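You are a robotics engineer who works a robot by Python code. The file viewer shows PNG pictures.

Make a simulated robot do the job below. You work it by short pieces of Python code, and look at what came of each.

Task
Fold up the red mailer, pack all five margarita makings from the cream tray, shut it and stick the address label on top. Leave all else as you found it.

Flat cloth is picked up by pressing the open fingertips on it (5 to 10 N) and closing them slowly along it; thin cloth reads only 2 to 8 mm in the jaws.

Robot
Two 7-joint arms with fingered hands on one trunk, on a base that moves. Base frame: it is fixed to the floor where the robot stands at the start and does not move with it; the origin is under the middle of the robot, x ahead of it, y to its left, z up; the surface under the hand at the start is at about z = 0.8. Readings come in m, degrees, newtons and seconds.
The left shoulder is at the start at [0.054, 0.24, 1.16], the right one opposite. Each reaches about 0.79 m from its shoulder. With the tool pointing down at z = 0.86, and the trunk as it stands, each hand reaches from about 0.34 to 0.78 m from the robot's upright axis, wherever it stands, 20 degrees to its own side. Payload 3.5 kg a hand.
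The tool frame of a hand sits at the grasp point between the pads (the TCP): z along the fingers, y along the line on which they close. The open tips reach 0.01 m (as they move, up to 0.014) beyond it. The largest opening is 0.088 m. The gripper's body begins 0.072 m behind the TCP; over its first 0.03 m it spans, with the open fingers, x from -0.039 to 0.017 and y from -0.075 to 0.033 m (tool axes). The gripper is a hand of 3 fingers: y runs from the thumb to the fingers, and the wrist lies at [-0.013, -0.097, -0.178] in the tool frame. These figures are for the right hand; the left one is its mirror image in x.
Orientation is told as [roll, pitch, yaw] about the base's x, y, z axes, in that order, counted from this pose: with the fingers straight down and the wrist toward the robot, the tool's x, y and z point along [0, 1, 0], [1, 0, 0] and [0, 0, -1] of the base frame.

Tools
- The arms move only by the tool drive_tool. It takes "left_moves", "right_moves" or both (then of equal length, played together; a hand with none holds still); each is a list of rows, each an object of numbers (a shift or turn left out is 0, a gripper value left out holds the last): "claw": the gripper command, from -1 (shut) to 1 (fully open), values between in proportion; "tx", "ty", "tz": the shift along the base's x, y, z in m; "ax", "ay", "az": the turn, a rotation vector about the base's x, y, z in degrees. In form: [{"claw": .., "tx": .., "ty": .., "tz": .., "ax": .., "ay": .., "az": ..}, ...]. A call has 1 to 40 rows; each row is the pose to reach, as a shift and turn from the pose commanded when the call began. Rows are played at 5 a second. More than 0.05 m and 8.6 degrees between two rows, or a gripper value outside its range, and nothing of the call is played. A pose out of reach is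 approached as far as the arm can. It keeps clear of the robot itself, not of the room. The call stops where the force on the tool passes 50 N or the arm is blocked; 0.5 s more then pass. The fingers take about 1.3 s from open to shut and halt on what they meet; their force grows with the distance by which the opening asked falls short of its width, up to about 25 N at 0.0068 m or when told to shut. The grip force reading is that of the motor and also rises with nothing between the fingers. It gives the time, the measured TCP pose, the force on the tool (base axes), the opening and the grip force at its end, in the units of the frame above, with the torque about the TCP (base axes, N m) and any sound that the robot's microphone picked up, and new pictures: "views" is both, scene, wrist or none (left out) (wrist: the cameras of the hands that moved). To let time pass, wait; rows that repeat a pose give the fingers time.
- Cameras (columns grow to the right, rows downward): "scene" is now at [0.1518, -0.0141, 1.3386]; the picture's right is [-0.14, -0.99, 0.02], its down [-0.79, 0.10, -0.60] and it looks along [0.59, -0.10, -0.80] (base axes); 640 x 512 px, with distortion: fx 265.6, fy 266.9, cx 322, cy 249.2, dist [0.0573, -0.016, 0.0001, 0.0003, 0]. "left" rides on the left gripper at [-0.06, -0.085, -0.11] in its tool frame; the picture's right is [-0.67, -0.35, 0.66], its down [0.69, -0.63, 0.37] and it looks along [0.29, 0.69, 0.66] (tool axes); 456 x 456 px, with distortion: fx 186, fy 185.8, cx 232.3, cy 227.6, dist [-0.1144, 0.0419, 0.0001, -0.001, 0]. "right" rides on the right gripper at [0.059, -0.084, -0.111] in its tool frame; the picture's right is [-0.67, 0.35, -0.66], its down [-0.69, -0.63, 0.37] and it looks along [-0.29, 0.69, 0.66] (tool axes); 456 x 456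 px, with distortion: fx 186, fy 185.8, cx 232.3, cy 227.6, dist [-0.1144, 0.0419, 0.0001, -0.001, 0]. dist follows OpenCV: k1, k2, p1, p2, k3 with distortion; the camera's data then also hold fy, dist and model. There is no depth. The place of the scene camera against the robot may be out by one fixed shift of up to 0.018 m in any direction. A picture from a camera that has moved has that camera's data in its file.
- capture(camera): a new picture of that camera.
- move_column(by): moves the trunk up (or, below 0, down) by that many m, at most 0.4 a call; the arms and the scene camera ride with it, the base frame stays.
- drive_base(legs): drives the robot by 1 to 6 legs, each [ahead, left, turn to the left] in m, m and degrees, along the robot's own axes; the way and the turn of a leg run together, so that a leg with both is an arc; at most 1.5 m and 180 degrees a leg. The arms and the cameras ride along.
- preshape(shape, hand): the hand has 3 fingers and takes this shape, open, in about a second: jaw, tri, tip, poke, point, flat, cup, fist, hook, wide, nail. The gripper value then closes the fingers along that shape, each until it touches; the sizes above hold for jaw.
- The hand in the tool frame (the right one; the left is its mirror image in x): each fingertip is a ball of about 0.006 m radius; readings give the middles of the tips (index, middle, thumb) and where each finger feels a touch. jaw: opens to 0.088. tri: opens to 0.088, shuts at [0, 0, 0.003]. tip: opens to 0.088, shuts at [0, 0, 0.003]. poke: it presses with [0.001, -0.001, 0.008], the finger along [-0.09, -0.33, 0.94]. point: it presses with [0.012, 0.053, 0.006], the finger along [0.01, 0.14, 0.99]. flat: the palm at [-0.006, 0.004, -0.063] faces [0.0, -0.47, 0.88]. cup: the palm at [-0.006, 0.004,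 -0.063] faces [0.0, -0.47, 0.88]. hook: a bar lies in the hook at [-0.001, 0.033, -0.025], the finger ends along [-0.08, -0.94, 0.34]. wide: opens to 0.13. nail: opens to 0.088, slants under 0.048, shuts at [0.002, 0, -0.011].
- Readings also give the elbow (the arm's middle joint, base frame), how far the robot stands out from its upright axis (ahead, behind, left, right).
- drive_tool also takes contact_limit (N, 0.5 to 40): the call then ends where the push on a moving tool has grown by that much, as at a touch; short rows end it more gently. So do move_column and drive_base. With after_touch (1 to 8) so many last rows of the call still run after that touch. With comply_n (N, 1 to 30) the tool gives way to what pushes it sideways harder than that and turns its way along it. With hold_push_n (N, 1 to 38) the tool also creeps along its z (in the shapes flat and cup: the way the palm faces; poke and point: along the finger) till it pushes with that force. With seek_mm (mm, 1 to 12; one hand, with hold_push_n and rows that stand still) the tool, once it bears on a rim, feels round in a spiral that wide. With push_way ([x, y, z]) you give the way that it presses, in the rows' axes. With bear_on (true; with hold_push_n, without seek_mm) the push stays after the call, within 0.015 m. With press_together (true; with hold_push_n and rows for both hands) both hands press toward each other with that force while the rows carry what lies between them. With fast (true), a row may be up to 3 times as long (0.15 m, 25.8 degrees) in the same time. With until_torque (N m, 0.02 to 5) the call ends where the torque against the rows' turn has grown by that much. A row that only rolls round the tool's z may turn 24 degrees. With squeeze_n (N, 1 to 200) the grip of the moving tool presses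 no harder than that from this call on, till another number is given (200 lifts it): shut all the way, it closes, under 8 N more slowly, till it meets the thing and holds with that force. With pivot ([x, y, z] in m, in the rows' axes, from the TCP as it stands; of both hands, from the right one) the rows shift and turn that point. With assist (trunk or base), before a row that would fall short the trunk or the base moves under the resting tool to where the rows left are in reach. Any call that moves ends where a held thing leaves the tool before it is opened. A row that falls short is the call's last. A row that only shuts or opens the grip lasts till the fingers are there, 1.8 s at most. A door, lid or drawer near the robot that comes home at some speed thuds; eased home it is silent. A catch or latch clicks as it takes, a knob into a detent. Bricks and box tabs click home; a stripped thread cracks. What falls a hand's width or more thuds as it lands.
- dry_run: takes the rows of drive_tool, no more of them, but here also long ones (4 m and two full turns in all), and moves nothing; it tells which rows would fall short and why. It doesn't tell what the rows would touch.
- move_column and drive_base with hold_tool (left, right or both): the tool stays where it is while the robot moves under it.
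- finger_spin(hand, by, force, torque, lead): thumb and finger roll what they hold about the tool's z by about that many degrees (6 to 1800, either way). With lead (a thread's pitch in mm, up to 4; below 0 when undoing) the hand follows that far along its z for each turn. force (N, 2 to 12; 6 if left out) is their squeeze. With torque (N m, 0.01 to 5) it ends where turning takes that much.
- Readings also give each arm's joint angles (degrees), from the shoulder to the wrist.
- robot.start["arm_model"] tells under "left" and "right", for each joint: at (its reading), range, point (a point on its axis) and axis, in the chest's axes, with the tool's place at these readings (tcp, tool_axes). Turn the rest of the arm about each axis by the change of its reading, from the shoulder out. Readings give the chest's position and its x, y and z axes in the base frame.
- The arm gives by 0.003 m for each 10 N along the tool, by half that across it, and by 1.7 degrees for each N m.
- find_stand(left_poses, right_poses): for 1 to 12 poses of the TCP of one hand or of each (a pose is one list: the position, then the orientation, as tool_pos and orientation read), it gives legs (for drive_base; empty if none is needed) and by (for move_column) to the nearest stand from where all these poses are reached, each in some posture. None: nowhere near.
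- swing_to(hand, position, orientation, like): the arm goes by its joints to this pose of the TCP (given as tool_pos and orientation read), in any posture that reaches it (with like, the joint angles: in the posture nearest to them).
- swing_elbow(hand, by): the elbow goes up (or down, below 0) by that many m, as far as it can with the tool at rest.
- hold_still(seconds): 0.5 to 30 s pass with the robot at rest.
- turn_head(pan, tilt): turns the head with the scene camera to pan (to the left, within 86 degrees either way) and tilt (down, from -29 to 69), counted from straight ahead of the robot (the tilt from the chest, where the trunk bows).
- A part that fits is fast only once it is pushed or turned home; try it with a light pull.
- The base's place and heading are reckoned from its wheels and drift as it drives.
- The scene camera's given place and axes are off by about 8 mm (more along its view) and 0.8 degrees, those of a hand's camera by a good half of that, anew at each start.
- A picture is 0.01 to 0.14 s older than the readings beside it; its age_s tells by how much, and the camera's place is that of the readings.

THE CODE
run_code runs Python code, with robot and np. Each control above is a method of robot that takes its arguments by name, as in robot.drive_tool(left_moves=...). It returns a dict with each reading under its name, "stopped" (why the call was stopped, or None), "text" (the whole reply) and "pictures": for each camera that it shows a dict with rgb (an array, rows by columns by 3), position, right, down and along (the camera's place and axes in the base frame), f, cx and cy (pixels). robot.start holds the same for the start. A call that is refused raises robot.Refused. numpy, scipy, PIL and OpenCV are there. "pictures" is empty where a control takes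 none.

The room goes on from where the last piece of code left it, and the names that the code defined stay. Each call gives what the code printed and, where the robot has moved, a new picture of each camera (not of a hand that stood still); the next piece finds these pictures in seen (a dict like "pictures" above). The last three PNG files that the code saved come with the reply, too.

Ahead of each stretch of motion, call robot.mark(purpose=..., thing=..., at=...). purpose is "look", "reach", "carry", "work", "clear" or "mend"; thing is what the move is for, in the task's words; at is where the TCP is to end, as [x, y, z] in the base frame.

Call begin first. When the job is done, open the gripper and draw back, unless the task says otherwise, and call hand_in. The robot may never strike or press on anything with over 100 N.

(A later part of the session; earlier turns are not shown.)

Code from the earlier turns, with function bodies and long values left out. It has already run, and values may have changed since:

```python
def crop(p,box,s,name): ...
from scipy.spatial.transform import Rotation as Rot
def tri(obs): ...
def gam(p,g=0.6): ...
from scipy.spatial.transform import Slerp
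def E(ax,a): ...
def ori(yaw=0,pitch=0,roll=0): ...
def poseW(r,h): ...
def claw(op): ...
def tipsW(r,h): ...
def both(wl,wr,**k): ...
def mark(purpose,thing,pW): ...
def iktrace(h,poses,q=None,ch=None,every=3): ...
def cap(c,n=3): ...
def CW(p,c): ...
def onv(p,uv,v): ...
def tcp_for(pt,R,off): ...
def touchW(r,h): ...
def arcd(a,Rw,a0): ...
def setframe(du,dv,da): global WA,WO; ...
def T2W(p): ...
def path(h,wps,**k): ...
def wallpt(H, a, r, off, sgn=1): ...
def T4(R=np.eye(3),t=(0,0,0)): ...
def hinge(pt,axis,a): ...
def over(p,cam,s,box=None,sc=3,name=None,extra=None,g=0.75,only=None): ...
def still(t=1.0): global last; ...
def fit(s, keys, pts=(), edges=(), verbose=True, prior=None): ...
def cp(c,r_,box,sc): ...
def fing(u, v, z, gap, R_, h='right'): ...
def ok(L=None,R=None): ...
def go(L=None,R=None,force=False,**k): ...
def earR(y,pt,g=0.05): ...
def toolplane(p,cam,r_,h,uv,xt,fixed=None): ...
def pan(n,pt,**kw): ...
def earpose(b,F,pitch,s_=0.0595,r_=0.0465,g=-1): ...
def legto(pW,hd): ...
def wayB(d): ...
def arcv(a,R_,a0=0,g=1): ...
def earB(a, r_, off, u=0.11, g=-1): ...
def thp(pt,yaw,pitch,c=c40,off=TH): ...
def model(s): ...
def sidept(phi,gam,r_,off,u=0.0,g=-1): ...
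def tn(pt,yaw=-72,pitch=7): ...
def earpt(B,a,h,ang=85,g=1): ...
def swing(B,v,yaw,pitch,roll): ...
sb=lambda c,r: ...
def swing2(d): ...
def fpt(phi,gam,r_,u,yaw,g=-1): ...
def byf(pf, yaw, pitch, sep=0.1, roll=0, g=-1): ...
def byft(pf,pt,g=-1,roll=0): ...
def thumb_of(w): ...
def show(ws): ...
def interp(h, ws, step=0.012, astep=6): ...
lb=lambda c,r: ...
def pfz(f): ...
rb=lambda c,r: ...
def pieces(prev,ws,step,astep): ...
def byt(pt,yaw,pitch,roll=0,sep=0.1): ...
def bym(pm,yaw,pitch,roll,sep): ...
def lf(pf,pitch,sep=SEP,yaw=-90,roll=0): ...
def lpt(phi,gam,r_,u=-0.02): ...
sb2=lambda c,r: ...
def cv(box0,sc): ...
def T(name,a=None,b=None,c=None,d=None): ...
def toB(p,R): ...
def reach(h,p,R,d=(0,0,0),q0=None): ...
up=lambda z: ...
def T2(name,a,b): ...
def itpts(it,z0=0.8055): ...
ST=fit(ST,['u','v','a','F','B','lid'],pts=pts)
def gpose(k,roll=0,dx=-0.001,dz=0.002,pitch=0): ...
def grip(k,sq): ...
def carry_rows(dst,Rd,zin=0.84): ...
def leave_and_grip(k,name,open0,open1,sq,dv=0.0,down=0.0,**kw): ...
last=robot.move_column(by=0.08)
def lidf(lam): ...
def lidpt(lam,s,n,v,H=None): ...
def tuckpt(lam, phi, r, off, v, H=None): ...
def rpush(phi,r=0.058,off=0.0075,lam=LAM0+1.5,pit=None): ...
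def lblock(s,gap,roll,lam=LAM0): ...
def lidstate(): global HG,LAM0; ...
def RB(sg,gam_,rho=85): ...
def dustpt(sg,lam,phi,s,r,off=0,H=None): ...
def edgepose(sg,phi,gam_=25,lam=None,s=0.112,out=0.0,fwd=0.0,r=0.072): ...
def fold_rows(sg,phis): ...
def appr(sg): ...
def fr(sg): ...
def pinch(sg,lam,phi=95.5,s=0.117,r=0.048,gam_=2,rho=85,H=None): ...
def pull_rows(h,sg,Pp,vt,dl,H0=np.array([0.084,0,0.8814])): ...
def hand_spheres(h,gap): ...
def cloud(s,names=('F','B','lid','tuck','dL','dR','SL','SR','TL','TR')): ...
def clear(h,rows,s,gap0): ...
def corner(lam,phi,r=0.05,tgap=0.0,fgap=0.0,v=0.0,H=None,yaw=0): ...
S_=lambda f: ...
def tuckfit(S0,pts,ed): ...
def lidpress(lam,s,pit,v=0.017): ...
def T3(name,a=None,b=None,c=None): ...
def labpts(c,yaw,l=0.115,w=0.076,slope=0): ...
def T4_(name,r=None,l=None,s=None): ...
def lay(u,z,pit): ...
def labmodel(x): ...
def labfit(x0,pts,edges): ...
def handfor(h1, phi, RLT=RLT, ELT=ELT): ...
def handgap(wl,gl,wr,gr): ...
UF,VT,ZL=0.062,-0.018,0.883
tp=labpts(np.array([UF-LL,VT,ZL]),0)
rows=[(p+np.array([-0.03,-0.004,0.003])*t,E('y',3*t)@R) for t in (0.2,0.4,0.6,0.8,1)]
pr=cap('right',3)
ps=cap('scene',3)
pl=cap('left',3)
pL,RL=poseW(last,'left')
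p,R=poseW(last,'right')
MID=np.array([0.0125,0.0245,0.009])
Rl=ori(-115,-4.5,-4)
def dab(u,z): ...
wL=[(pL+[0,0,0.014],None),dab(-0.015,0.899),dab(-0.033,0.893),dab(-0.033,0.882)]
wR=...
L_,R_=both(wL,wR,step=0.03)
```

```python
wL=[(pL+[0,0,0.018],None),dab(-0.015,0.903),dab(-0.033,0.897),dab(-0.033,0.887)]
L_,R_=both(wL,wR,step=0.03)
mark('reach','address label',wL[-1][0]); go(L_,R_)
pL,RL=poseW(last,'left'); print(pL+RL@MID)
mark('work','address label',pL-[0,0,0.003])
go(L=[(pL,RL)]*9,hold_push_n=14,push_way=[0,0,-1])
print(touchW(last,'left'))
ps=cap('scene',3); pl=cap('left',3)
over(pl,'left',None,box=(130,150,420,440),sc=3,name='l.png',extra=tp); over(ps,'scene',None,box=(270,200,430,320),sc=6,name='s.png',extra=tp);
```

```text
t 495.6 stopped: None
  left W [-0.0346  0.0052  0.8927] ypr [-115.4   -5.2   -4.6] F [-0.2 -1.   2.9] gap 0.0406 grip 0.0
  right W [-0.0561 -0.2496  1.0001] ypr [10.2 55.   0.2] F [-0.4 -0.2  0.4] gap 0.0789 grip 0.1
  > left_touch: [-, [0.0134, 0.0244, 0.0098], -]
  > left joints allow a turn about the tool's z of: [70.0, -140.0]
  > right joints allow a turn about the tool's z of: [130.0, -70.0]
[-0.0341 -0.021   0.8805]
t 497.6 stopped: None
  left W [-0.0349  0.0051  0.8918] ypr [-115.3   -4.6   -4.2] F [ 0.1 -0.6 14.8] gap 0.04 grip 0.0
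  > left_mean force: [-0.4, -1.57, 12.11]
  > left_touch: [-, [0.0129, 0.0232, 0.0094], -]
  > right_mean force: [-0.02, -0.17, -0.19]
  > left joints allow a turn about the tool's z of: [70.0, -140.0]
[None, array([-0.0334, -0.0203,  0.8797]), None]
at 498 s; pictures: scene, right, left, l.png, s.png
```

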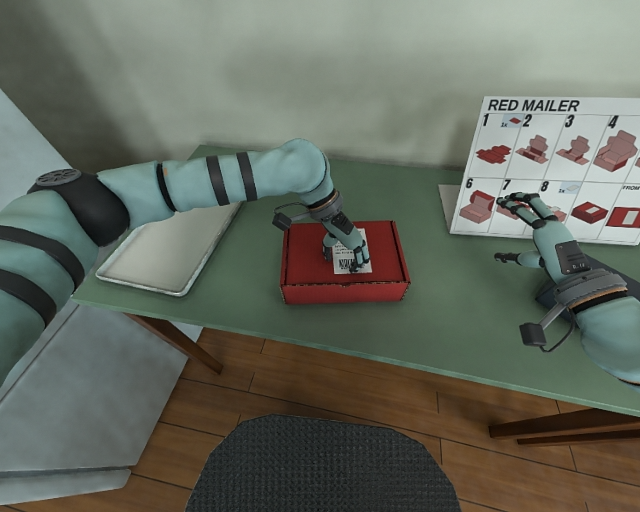

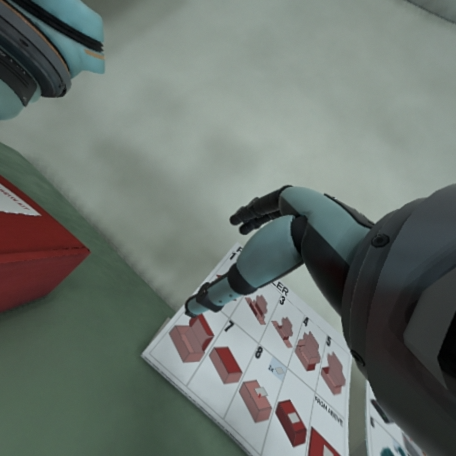

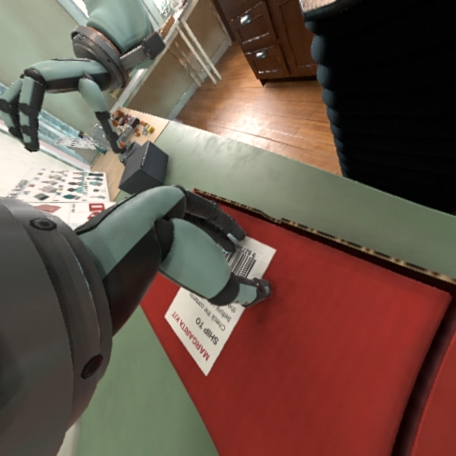

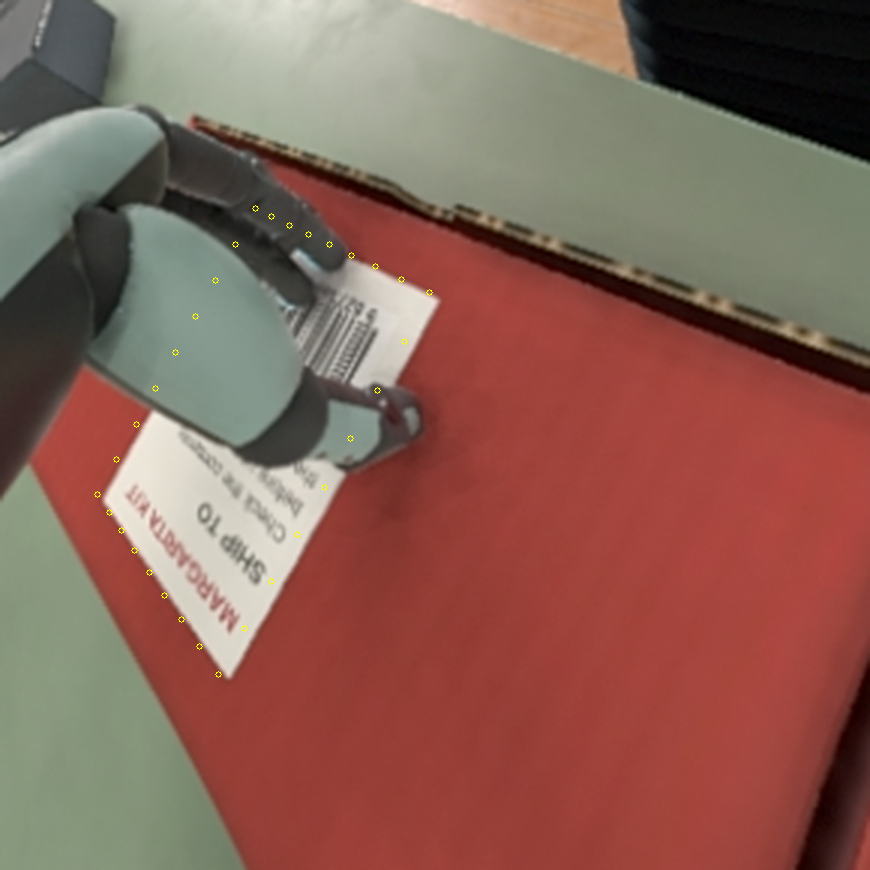

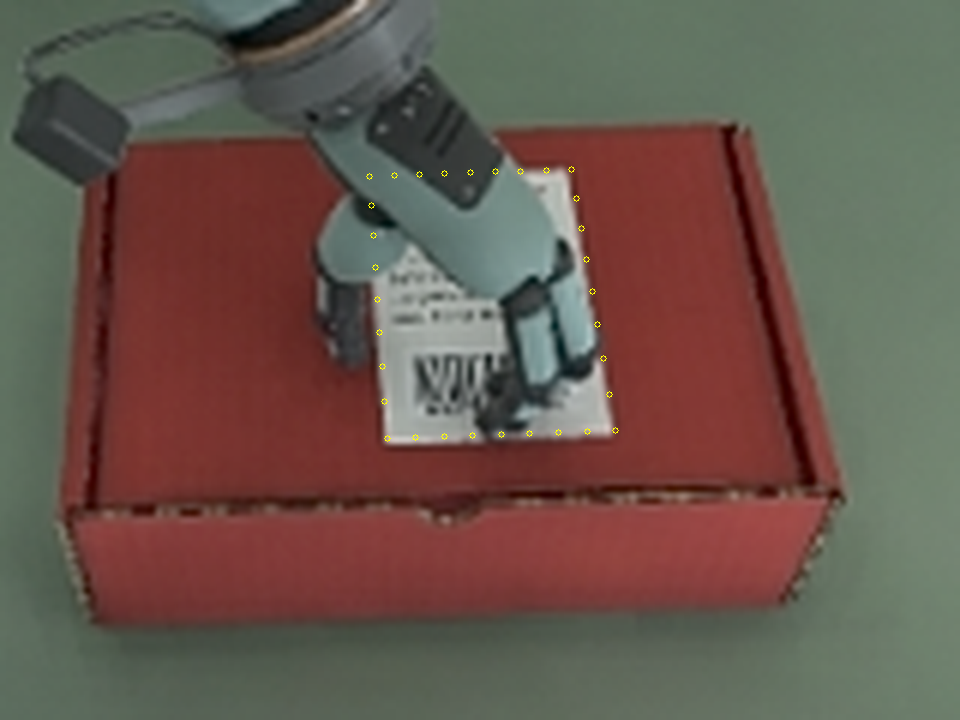

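```python
for uA,uB in ((-0.033,0.005),(0.005,0.043)):
    pL,RL=poseW(last,'left')
    rows=[dab(uA+0.002,0.892),dab((uA+uB)/2,0.896),dab(uB-0.002,0.892),dab(uB,0.8865)]
    mark('work','address label',dab(uB,0.880)[0]); go(L=rows)
    pL,RL=poseW(last,'left'); print(pL+RL@MID)
    go(L=[(pL,RL)]*8,hold_push_n=14,push_way=[0,0,-1]); print(touchW(last,'left'))
```

```text
t 498.8 stopped: None
  left W [0.0051 0.0085 0.8923] ypr [-114.9   -5.1   -4.6] F [-1.1 -0.3  4.1] gap 0.0406 grip 0.0
  > left_touch: [-, [0.0123, 0.0253, 0.0099], -]
  > left joints allow a turn about the tool's z of: [60.0, -170.0]
[ 0.0058 -0.0178  0.8802]
t 500.9 stopped: None
  left W [0.0056 0.0078 0.8911] ypr [-114.7   -4.5   -4. ] F [ 0.9 -0.7 13.6] gap 0.0399 grip 0.1
  > left_mean force: [-1.01, -0.83, 12.23]
  > left_touch: [-, [0.0134, 0.0231, 0.0085], -]
  > right_mean force: [-0.03, -0.09, -0.27]
  > left joints allow a turn about the tool's z of: [60.0, -170.0]
[None, array([ 0.0079, -0.0178,  0.8799]), None]
t 502.1 stopped: None
  left W [0.0404 0.0102 0.8934] ypr [-115.5   -5.1   -4.5] F [-2.1 -0.8  4.1] gap 0.0408 grip 0.1
  > left_touch: [-, [0.0125, 0.0254, 0.0097], -]
  > left joints allow a turn about the tool's z of: [30.0, -180.0]
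[ 0.0409 -0.0161  0.8813]
t 504.0 stopped: None
  left W [0.0405 0.0075 0.8919] ypr [-115.3   -4.6   -4. ] F [-0.9 -0.6 15.5] gap 0.0392 grip 0.1
  > left_mean force: [-1.3, -1.15, 12.17]
  > left_touch: [-, [0.0131, 0.023, 0.0088], -]
  > right_mean force: [0.21, 0.09, 0.19]
  > left joints allow a turn about the tool's z of: [30.0, -180.0]
[None, array([ 0.0423, -0.0179,  0.8804]), None]
at 504 s; pictures: scene, left
```

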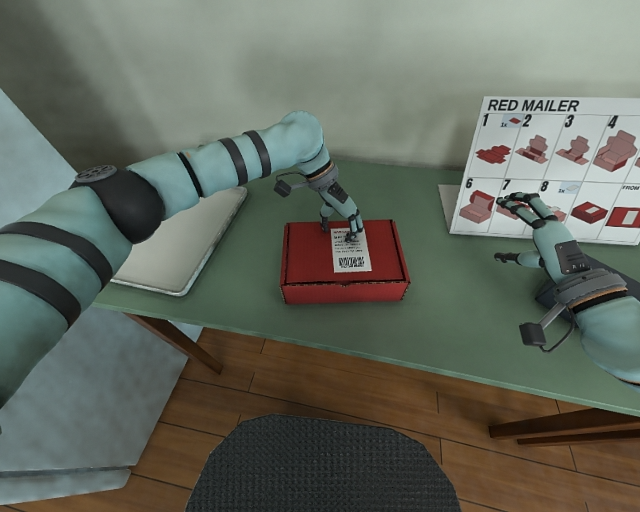

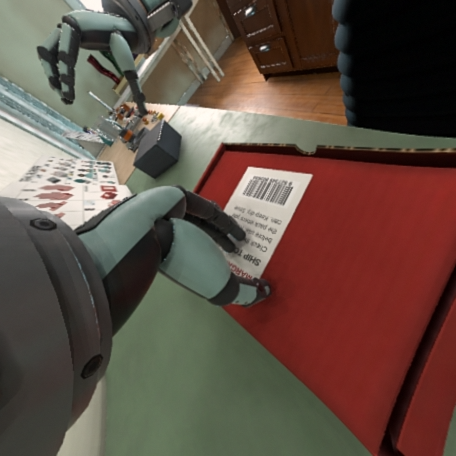

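```python
pL,RL=poseW(last,'left')
wL=[(pL+[0,0.004,0.04],None),(np.array([0.0,0.2,1.02]),ori(-95,10,0),claw(0.08))]
L_=path('left',wL,step=0.035)
mark('clear','address label',wL[-1][0]); go(L=L_)
still(2.0)
pr=cap('right',3); ps=cap('scene',3); pl=cap('left',3)
crop(gam(ps,0.75),(265,200,425,320),6,'s.png'); crop(gam(pl,0.8),(170,110,350,290),5,'l.png'); crop(gam(pr,0.7),(0,130,140,330),4,'r.png')
```

```text
t 506.3 stopped: None
  left W [0.0007 0.2027 1.0145] ypr [-94.6   9.2  -0.6] F [-0.1 -0.3  0.5] gap 0.0792 grip 0.1
  > left joints allow a turn about the tool's z of: [40.0, -140.0]
t 508.3 {'left': array([0.  , 0.04, 0.07]), 'right': array([ 0.17, -0.1 , -0.1 ])} torque R [ 0.028 -0.023  0.01 ]
at 508 s; pictures: scene, left, s.png, l.png, r.png
```

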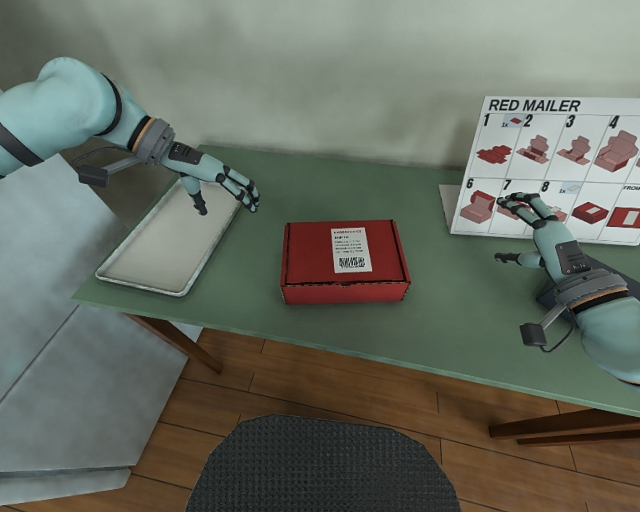

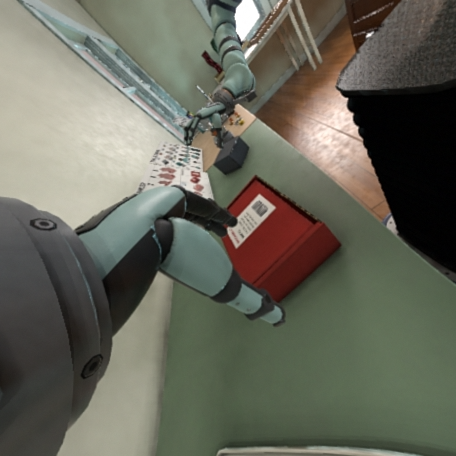

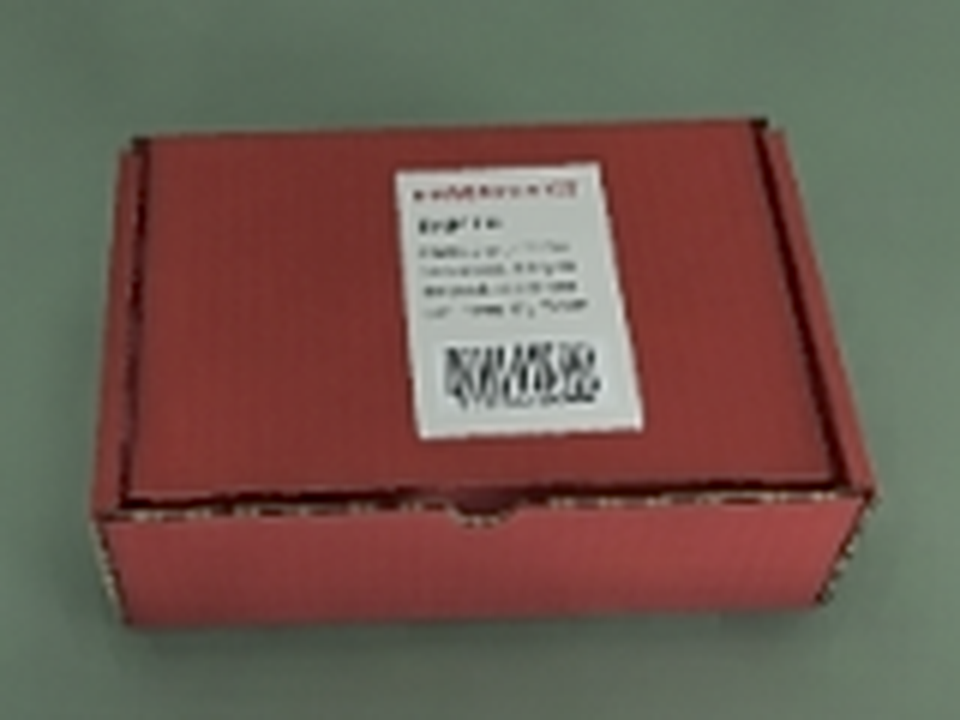

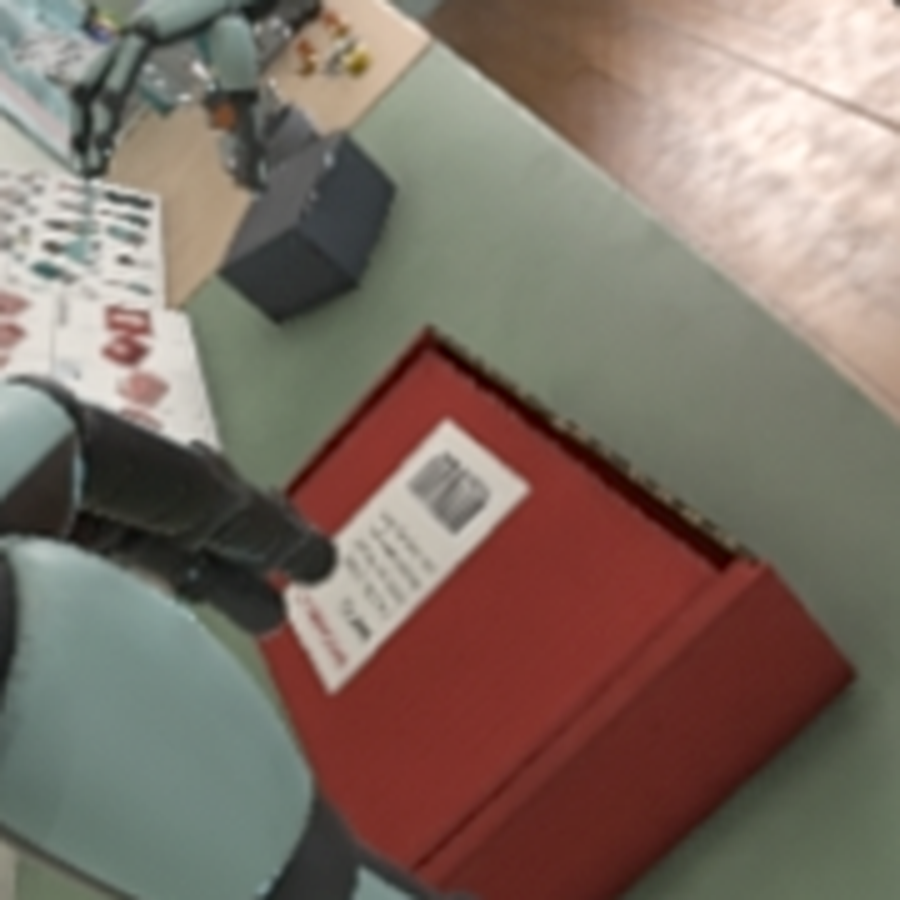

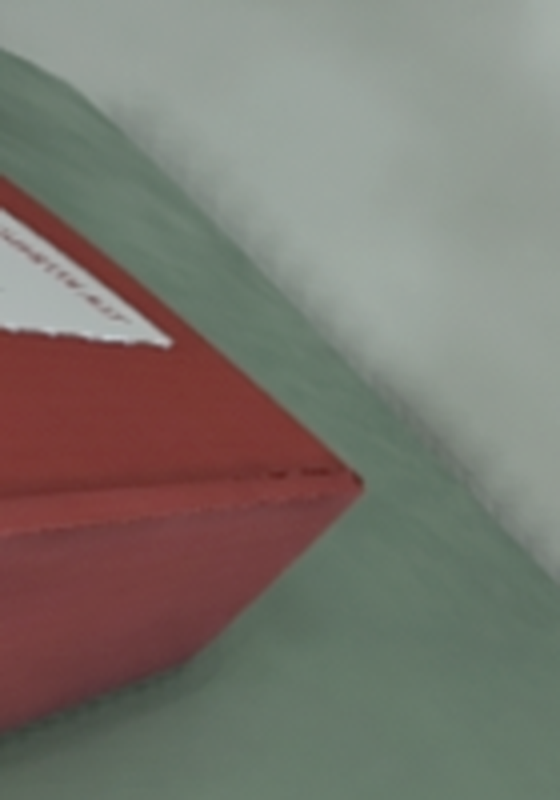

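```python
ps=cap('scene',5); pl=cap('left',5); pr=cap('right',5)
Rr_,Ss,Ll=CW(pr,'right'),CW(ps,'scene'),CW(pl,'left')
cs=cv((265,200),6); cl=cv((170,110),5); cr=cv((0,130),4)
pts=[(ps,'scene','lid',0,cs(750,120)),(ps,'scene','lid',3,cs(150,137)),(ps,'scene','lid',1,cs(828,481)),(ps,'scene','lid',2,cs(132,497)),
     (ps,'scene','F',0,cs(815,604)),(ps,'scene','F',6,cs(130,623)),(ps,'scene','F',1,cs(865,492)),(ps,'scene','F',5,cs(103,517)),
     (pl,'left','lid',1,cl(432,347)),(pl,'left','lid',2,cl(722,570)),(pl,'left','F',1,cl(430,328)),(pr,'right','SR',2,cr(364,487))]
S4=fit(ST,['u','v','a','B','lid'],pts=pts); print(model(S4)['lid'].round(4))
for k,a,b in (('near L',cs(421,438),cl(531,486)),('near R',cs(643,429),cl(447,420)),('far L',cs(395,171),cl(333,694))): print(k,tri([(Ss,a),(Ll,b)]))
print('far R',tri([(Ss,cs(597,163)),(Rr_,cr(173,346))]))
over(ps,'scene',S4,box=(265,200,425,320),sc=6,name='s.png',only=['F','lid','TR','TL'])
crop(gam(ps,0.55),(275,215,315,235),20,'a.png'); crop(gam(ps,0.55),(375,212,415,232),20,'b.png')
```

```text
{'u': 0.0024, 'v': 0.0005, 'a': -0.2864, 'B': 87.7648, 'lid': 93.3132} res [-0.9  0.7  0.9  0.8 -0.3 -0.4  0.6  0.2 -0.8 -0.   0.3  0.1 -0.2  0.3 -0.1 -0.2 -0.1  0.4 -0.2 -0.   0.1  0.4 -0.2  0.7]
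[[ 0.084  -0.1129  0.8814]
 [-0.07   -0.1121  0.8785]
 [-0.0689  0.1139  0.8785]
 [ 0.0851  0.1131  0.8814]]
near L (array([-0.0501,  0.0192,  0.8789]), [0.00027093145136211595, 0.00027093145136208613])
near R (array([-0.0488, -0.0556,  0.8792]), [0.000591614114986043, 0.0005916141149859912])
far L (array([0.0647, 0.0223, 0.8826]), [0.0005816127157873195, 0.0005816127157874205])
far R (array([ 0.067 , -0.0541,  0.8807]), [0.000578947920177228, 0.000578947920177286])
at 508 s; pictures: s.png, a.png, b.png
```

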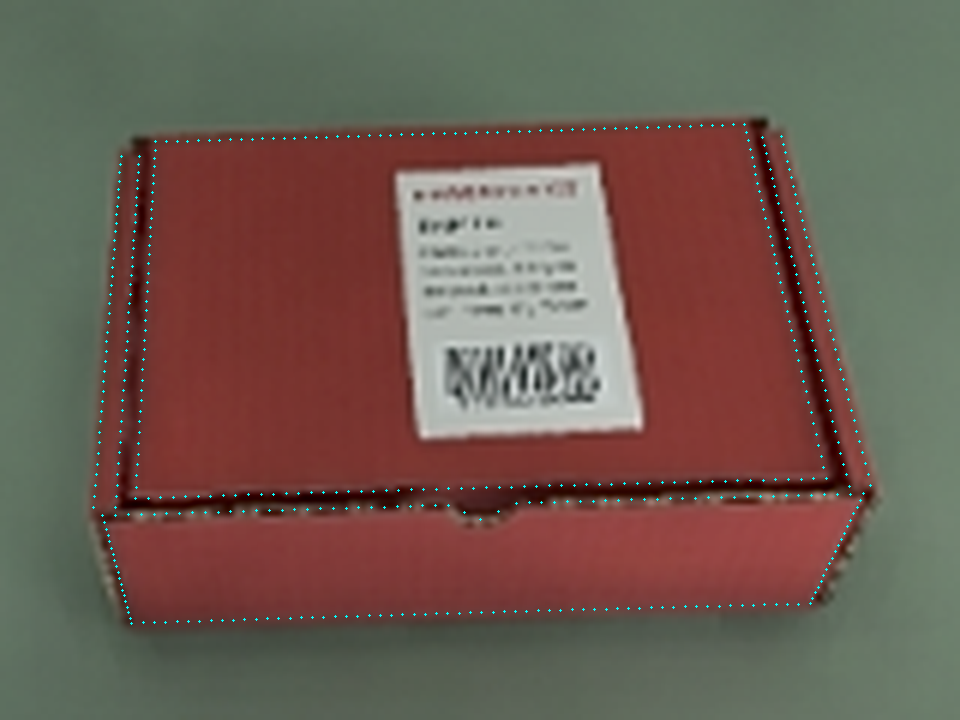

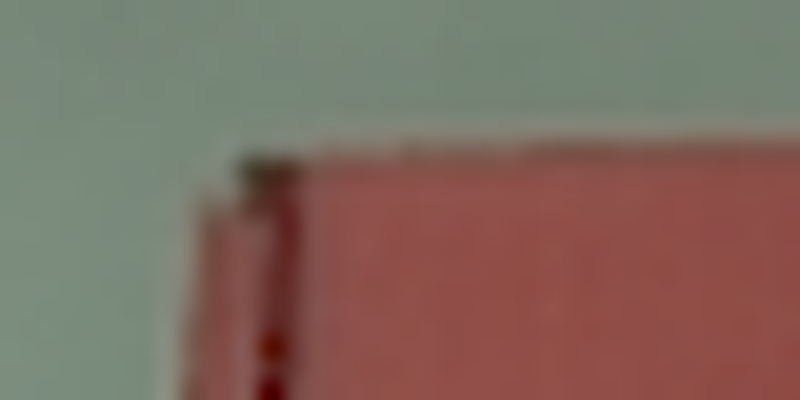

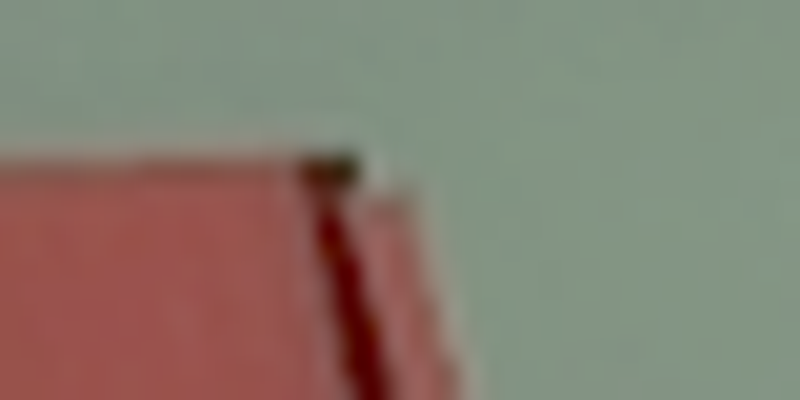

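Request:
hand_in()

```text
Handed in.
```

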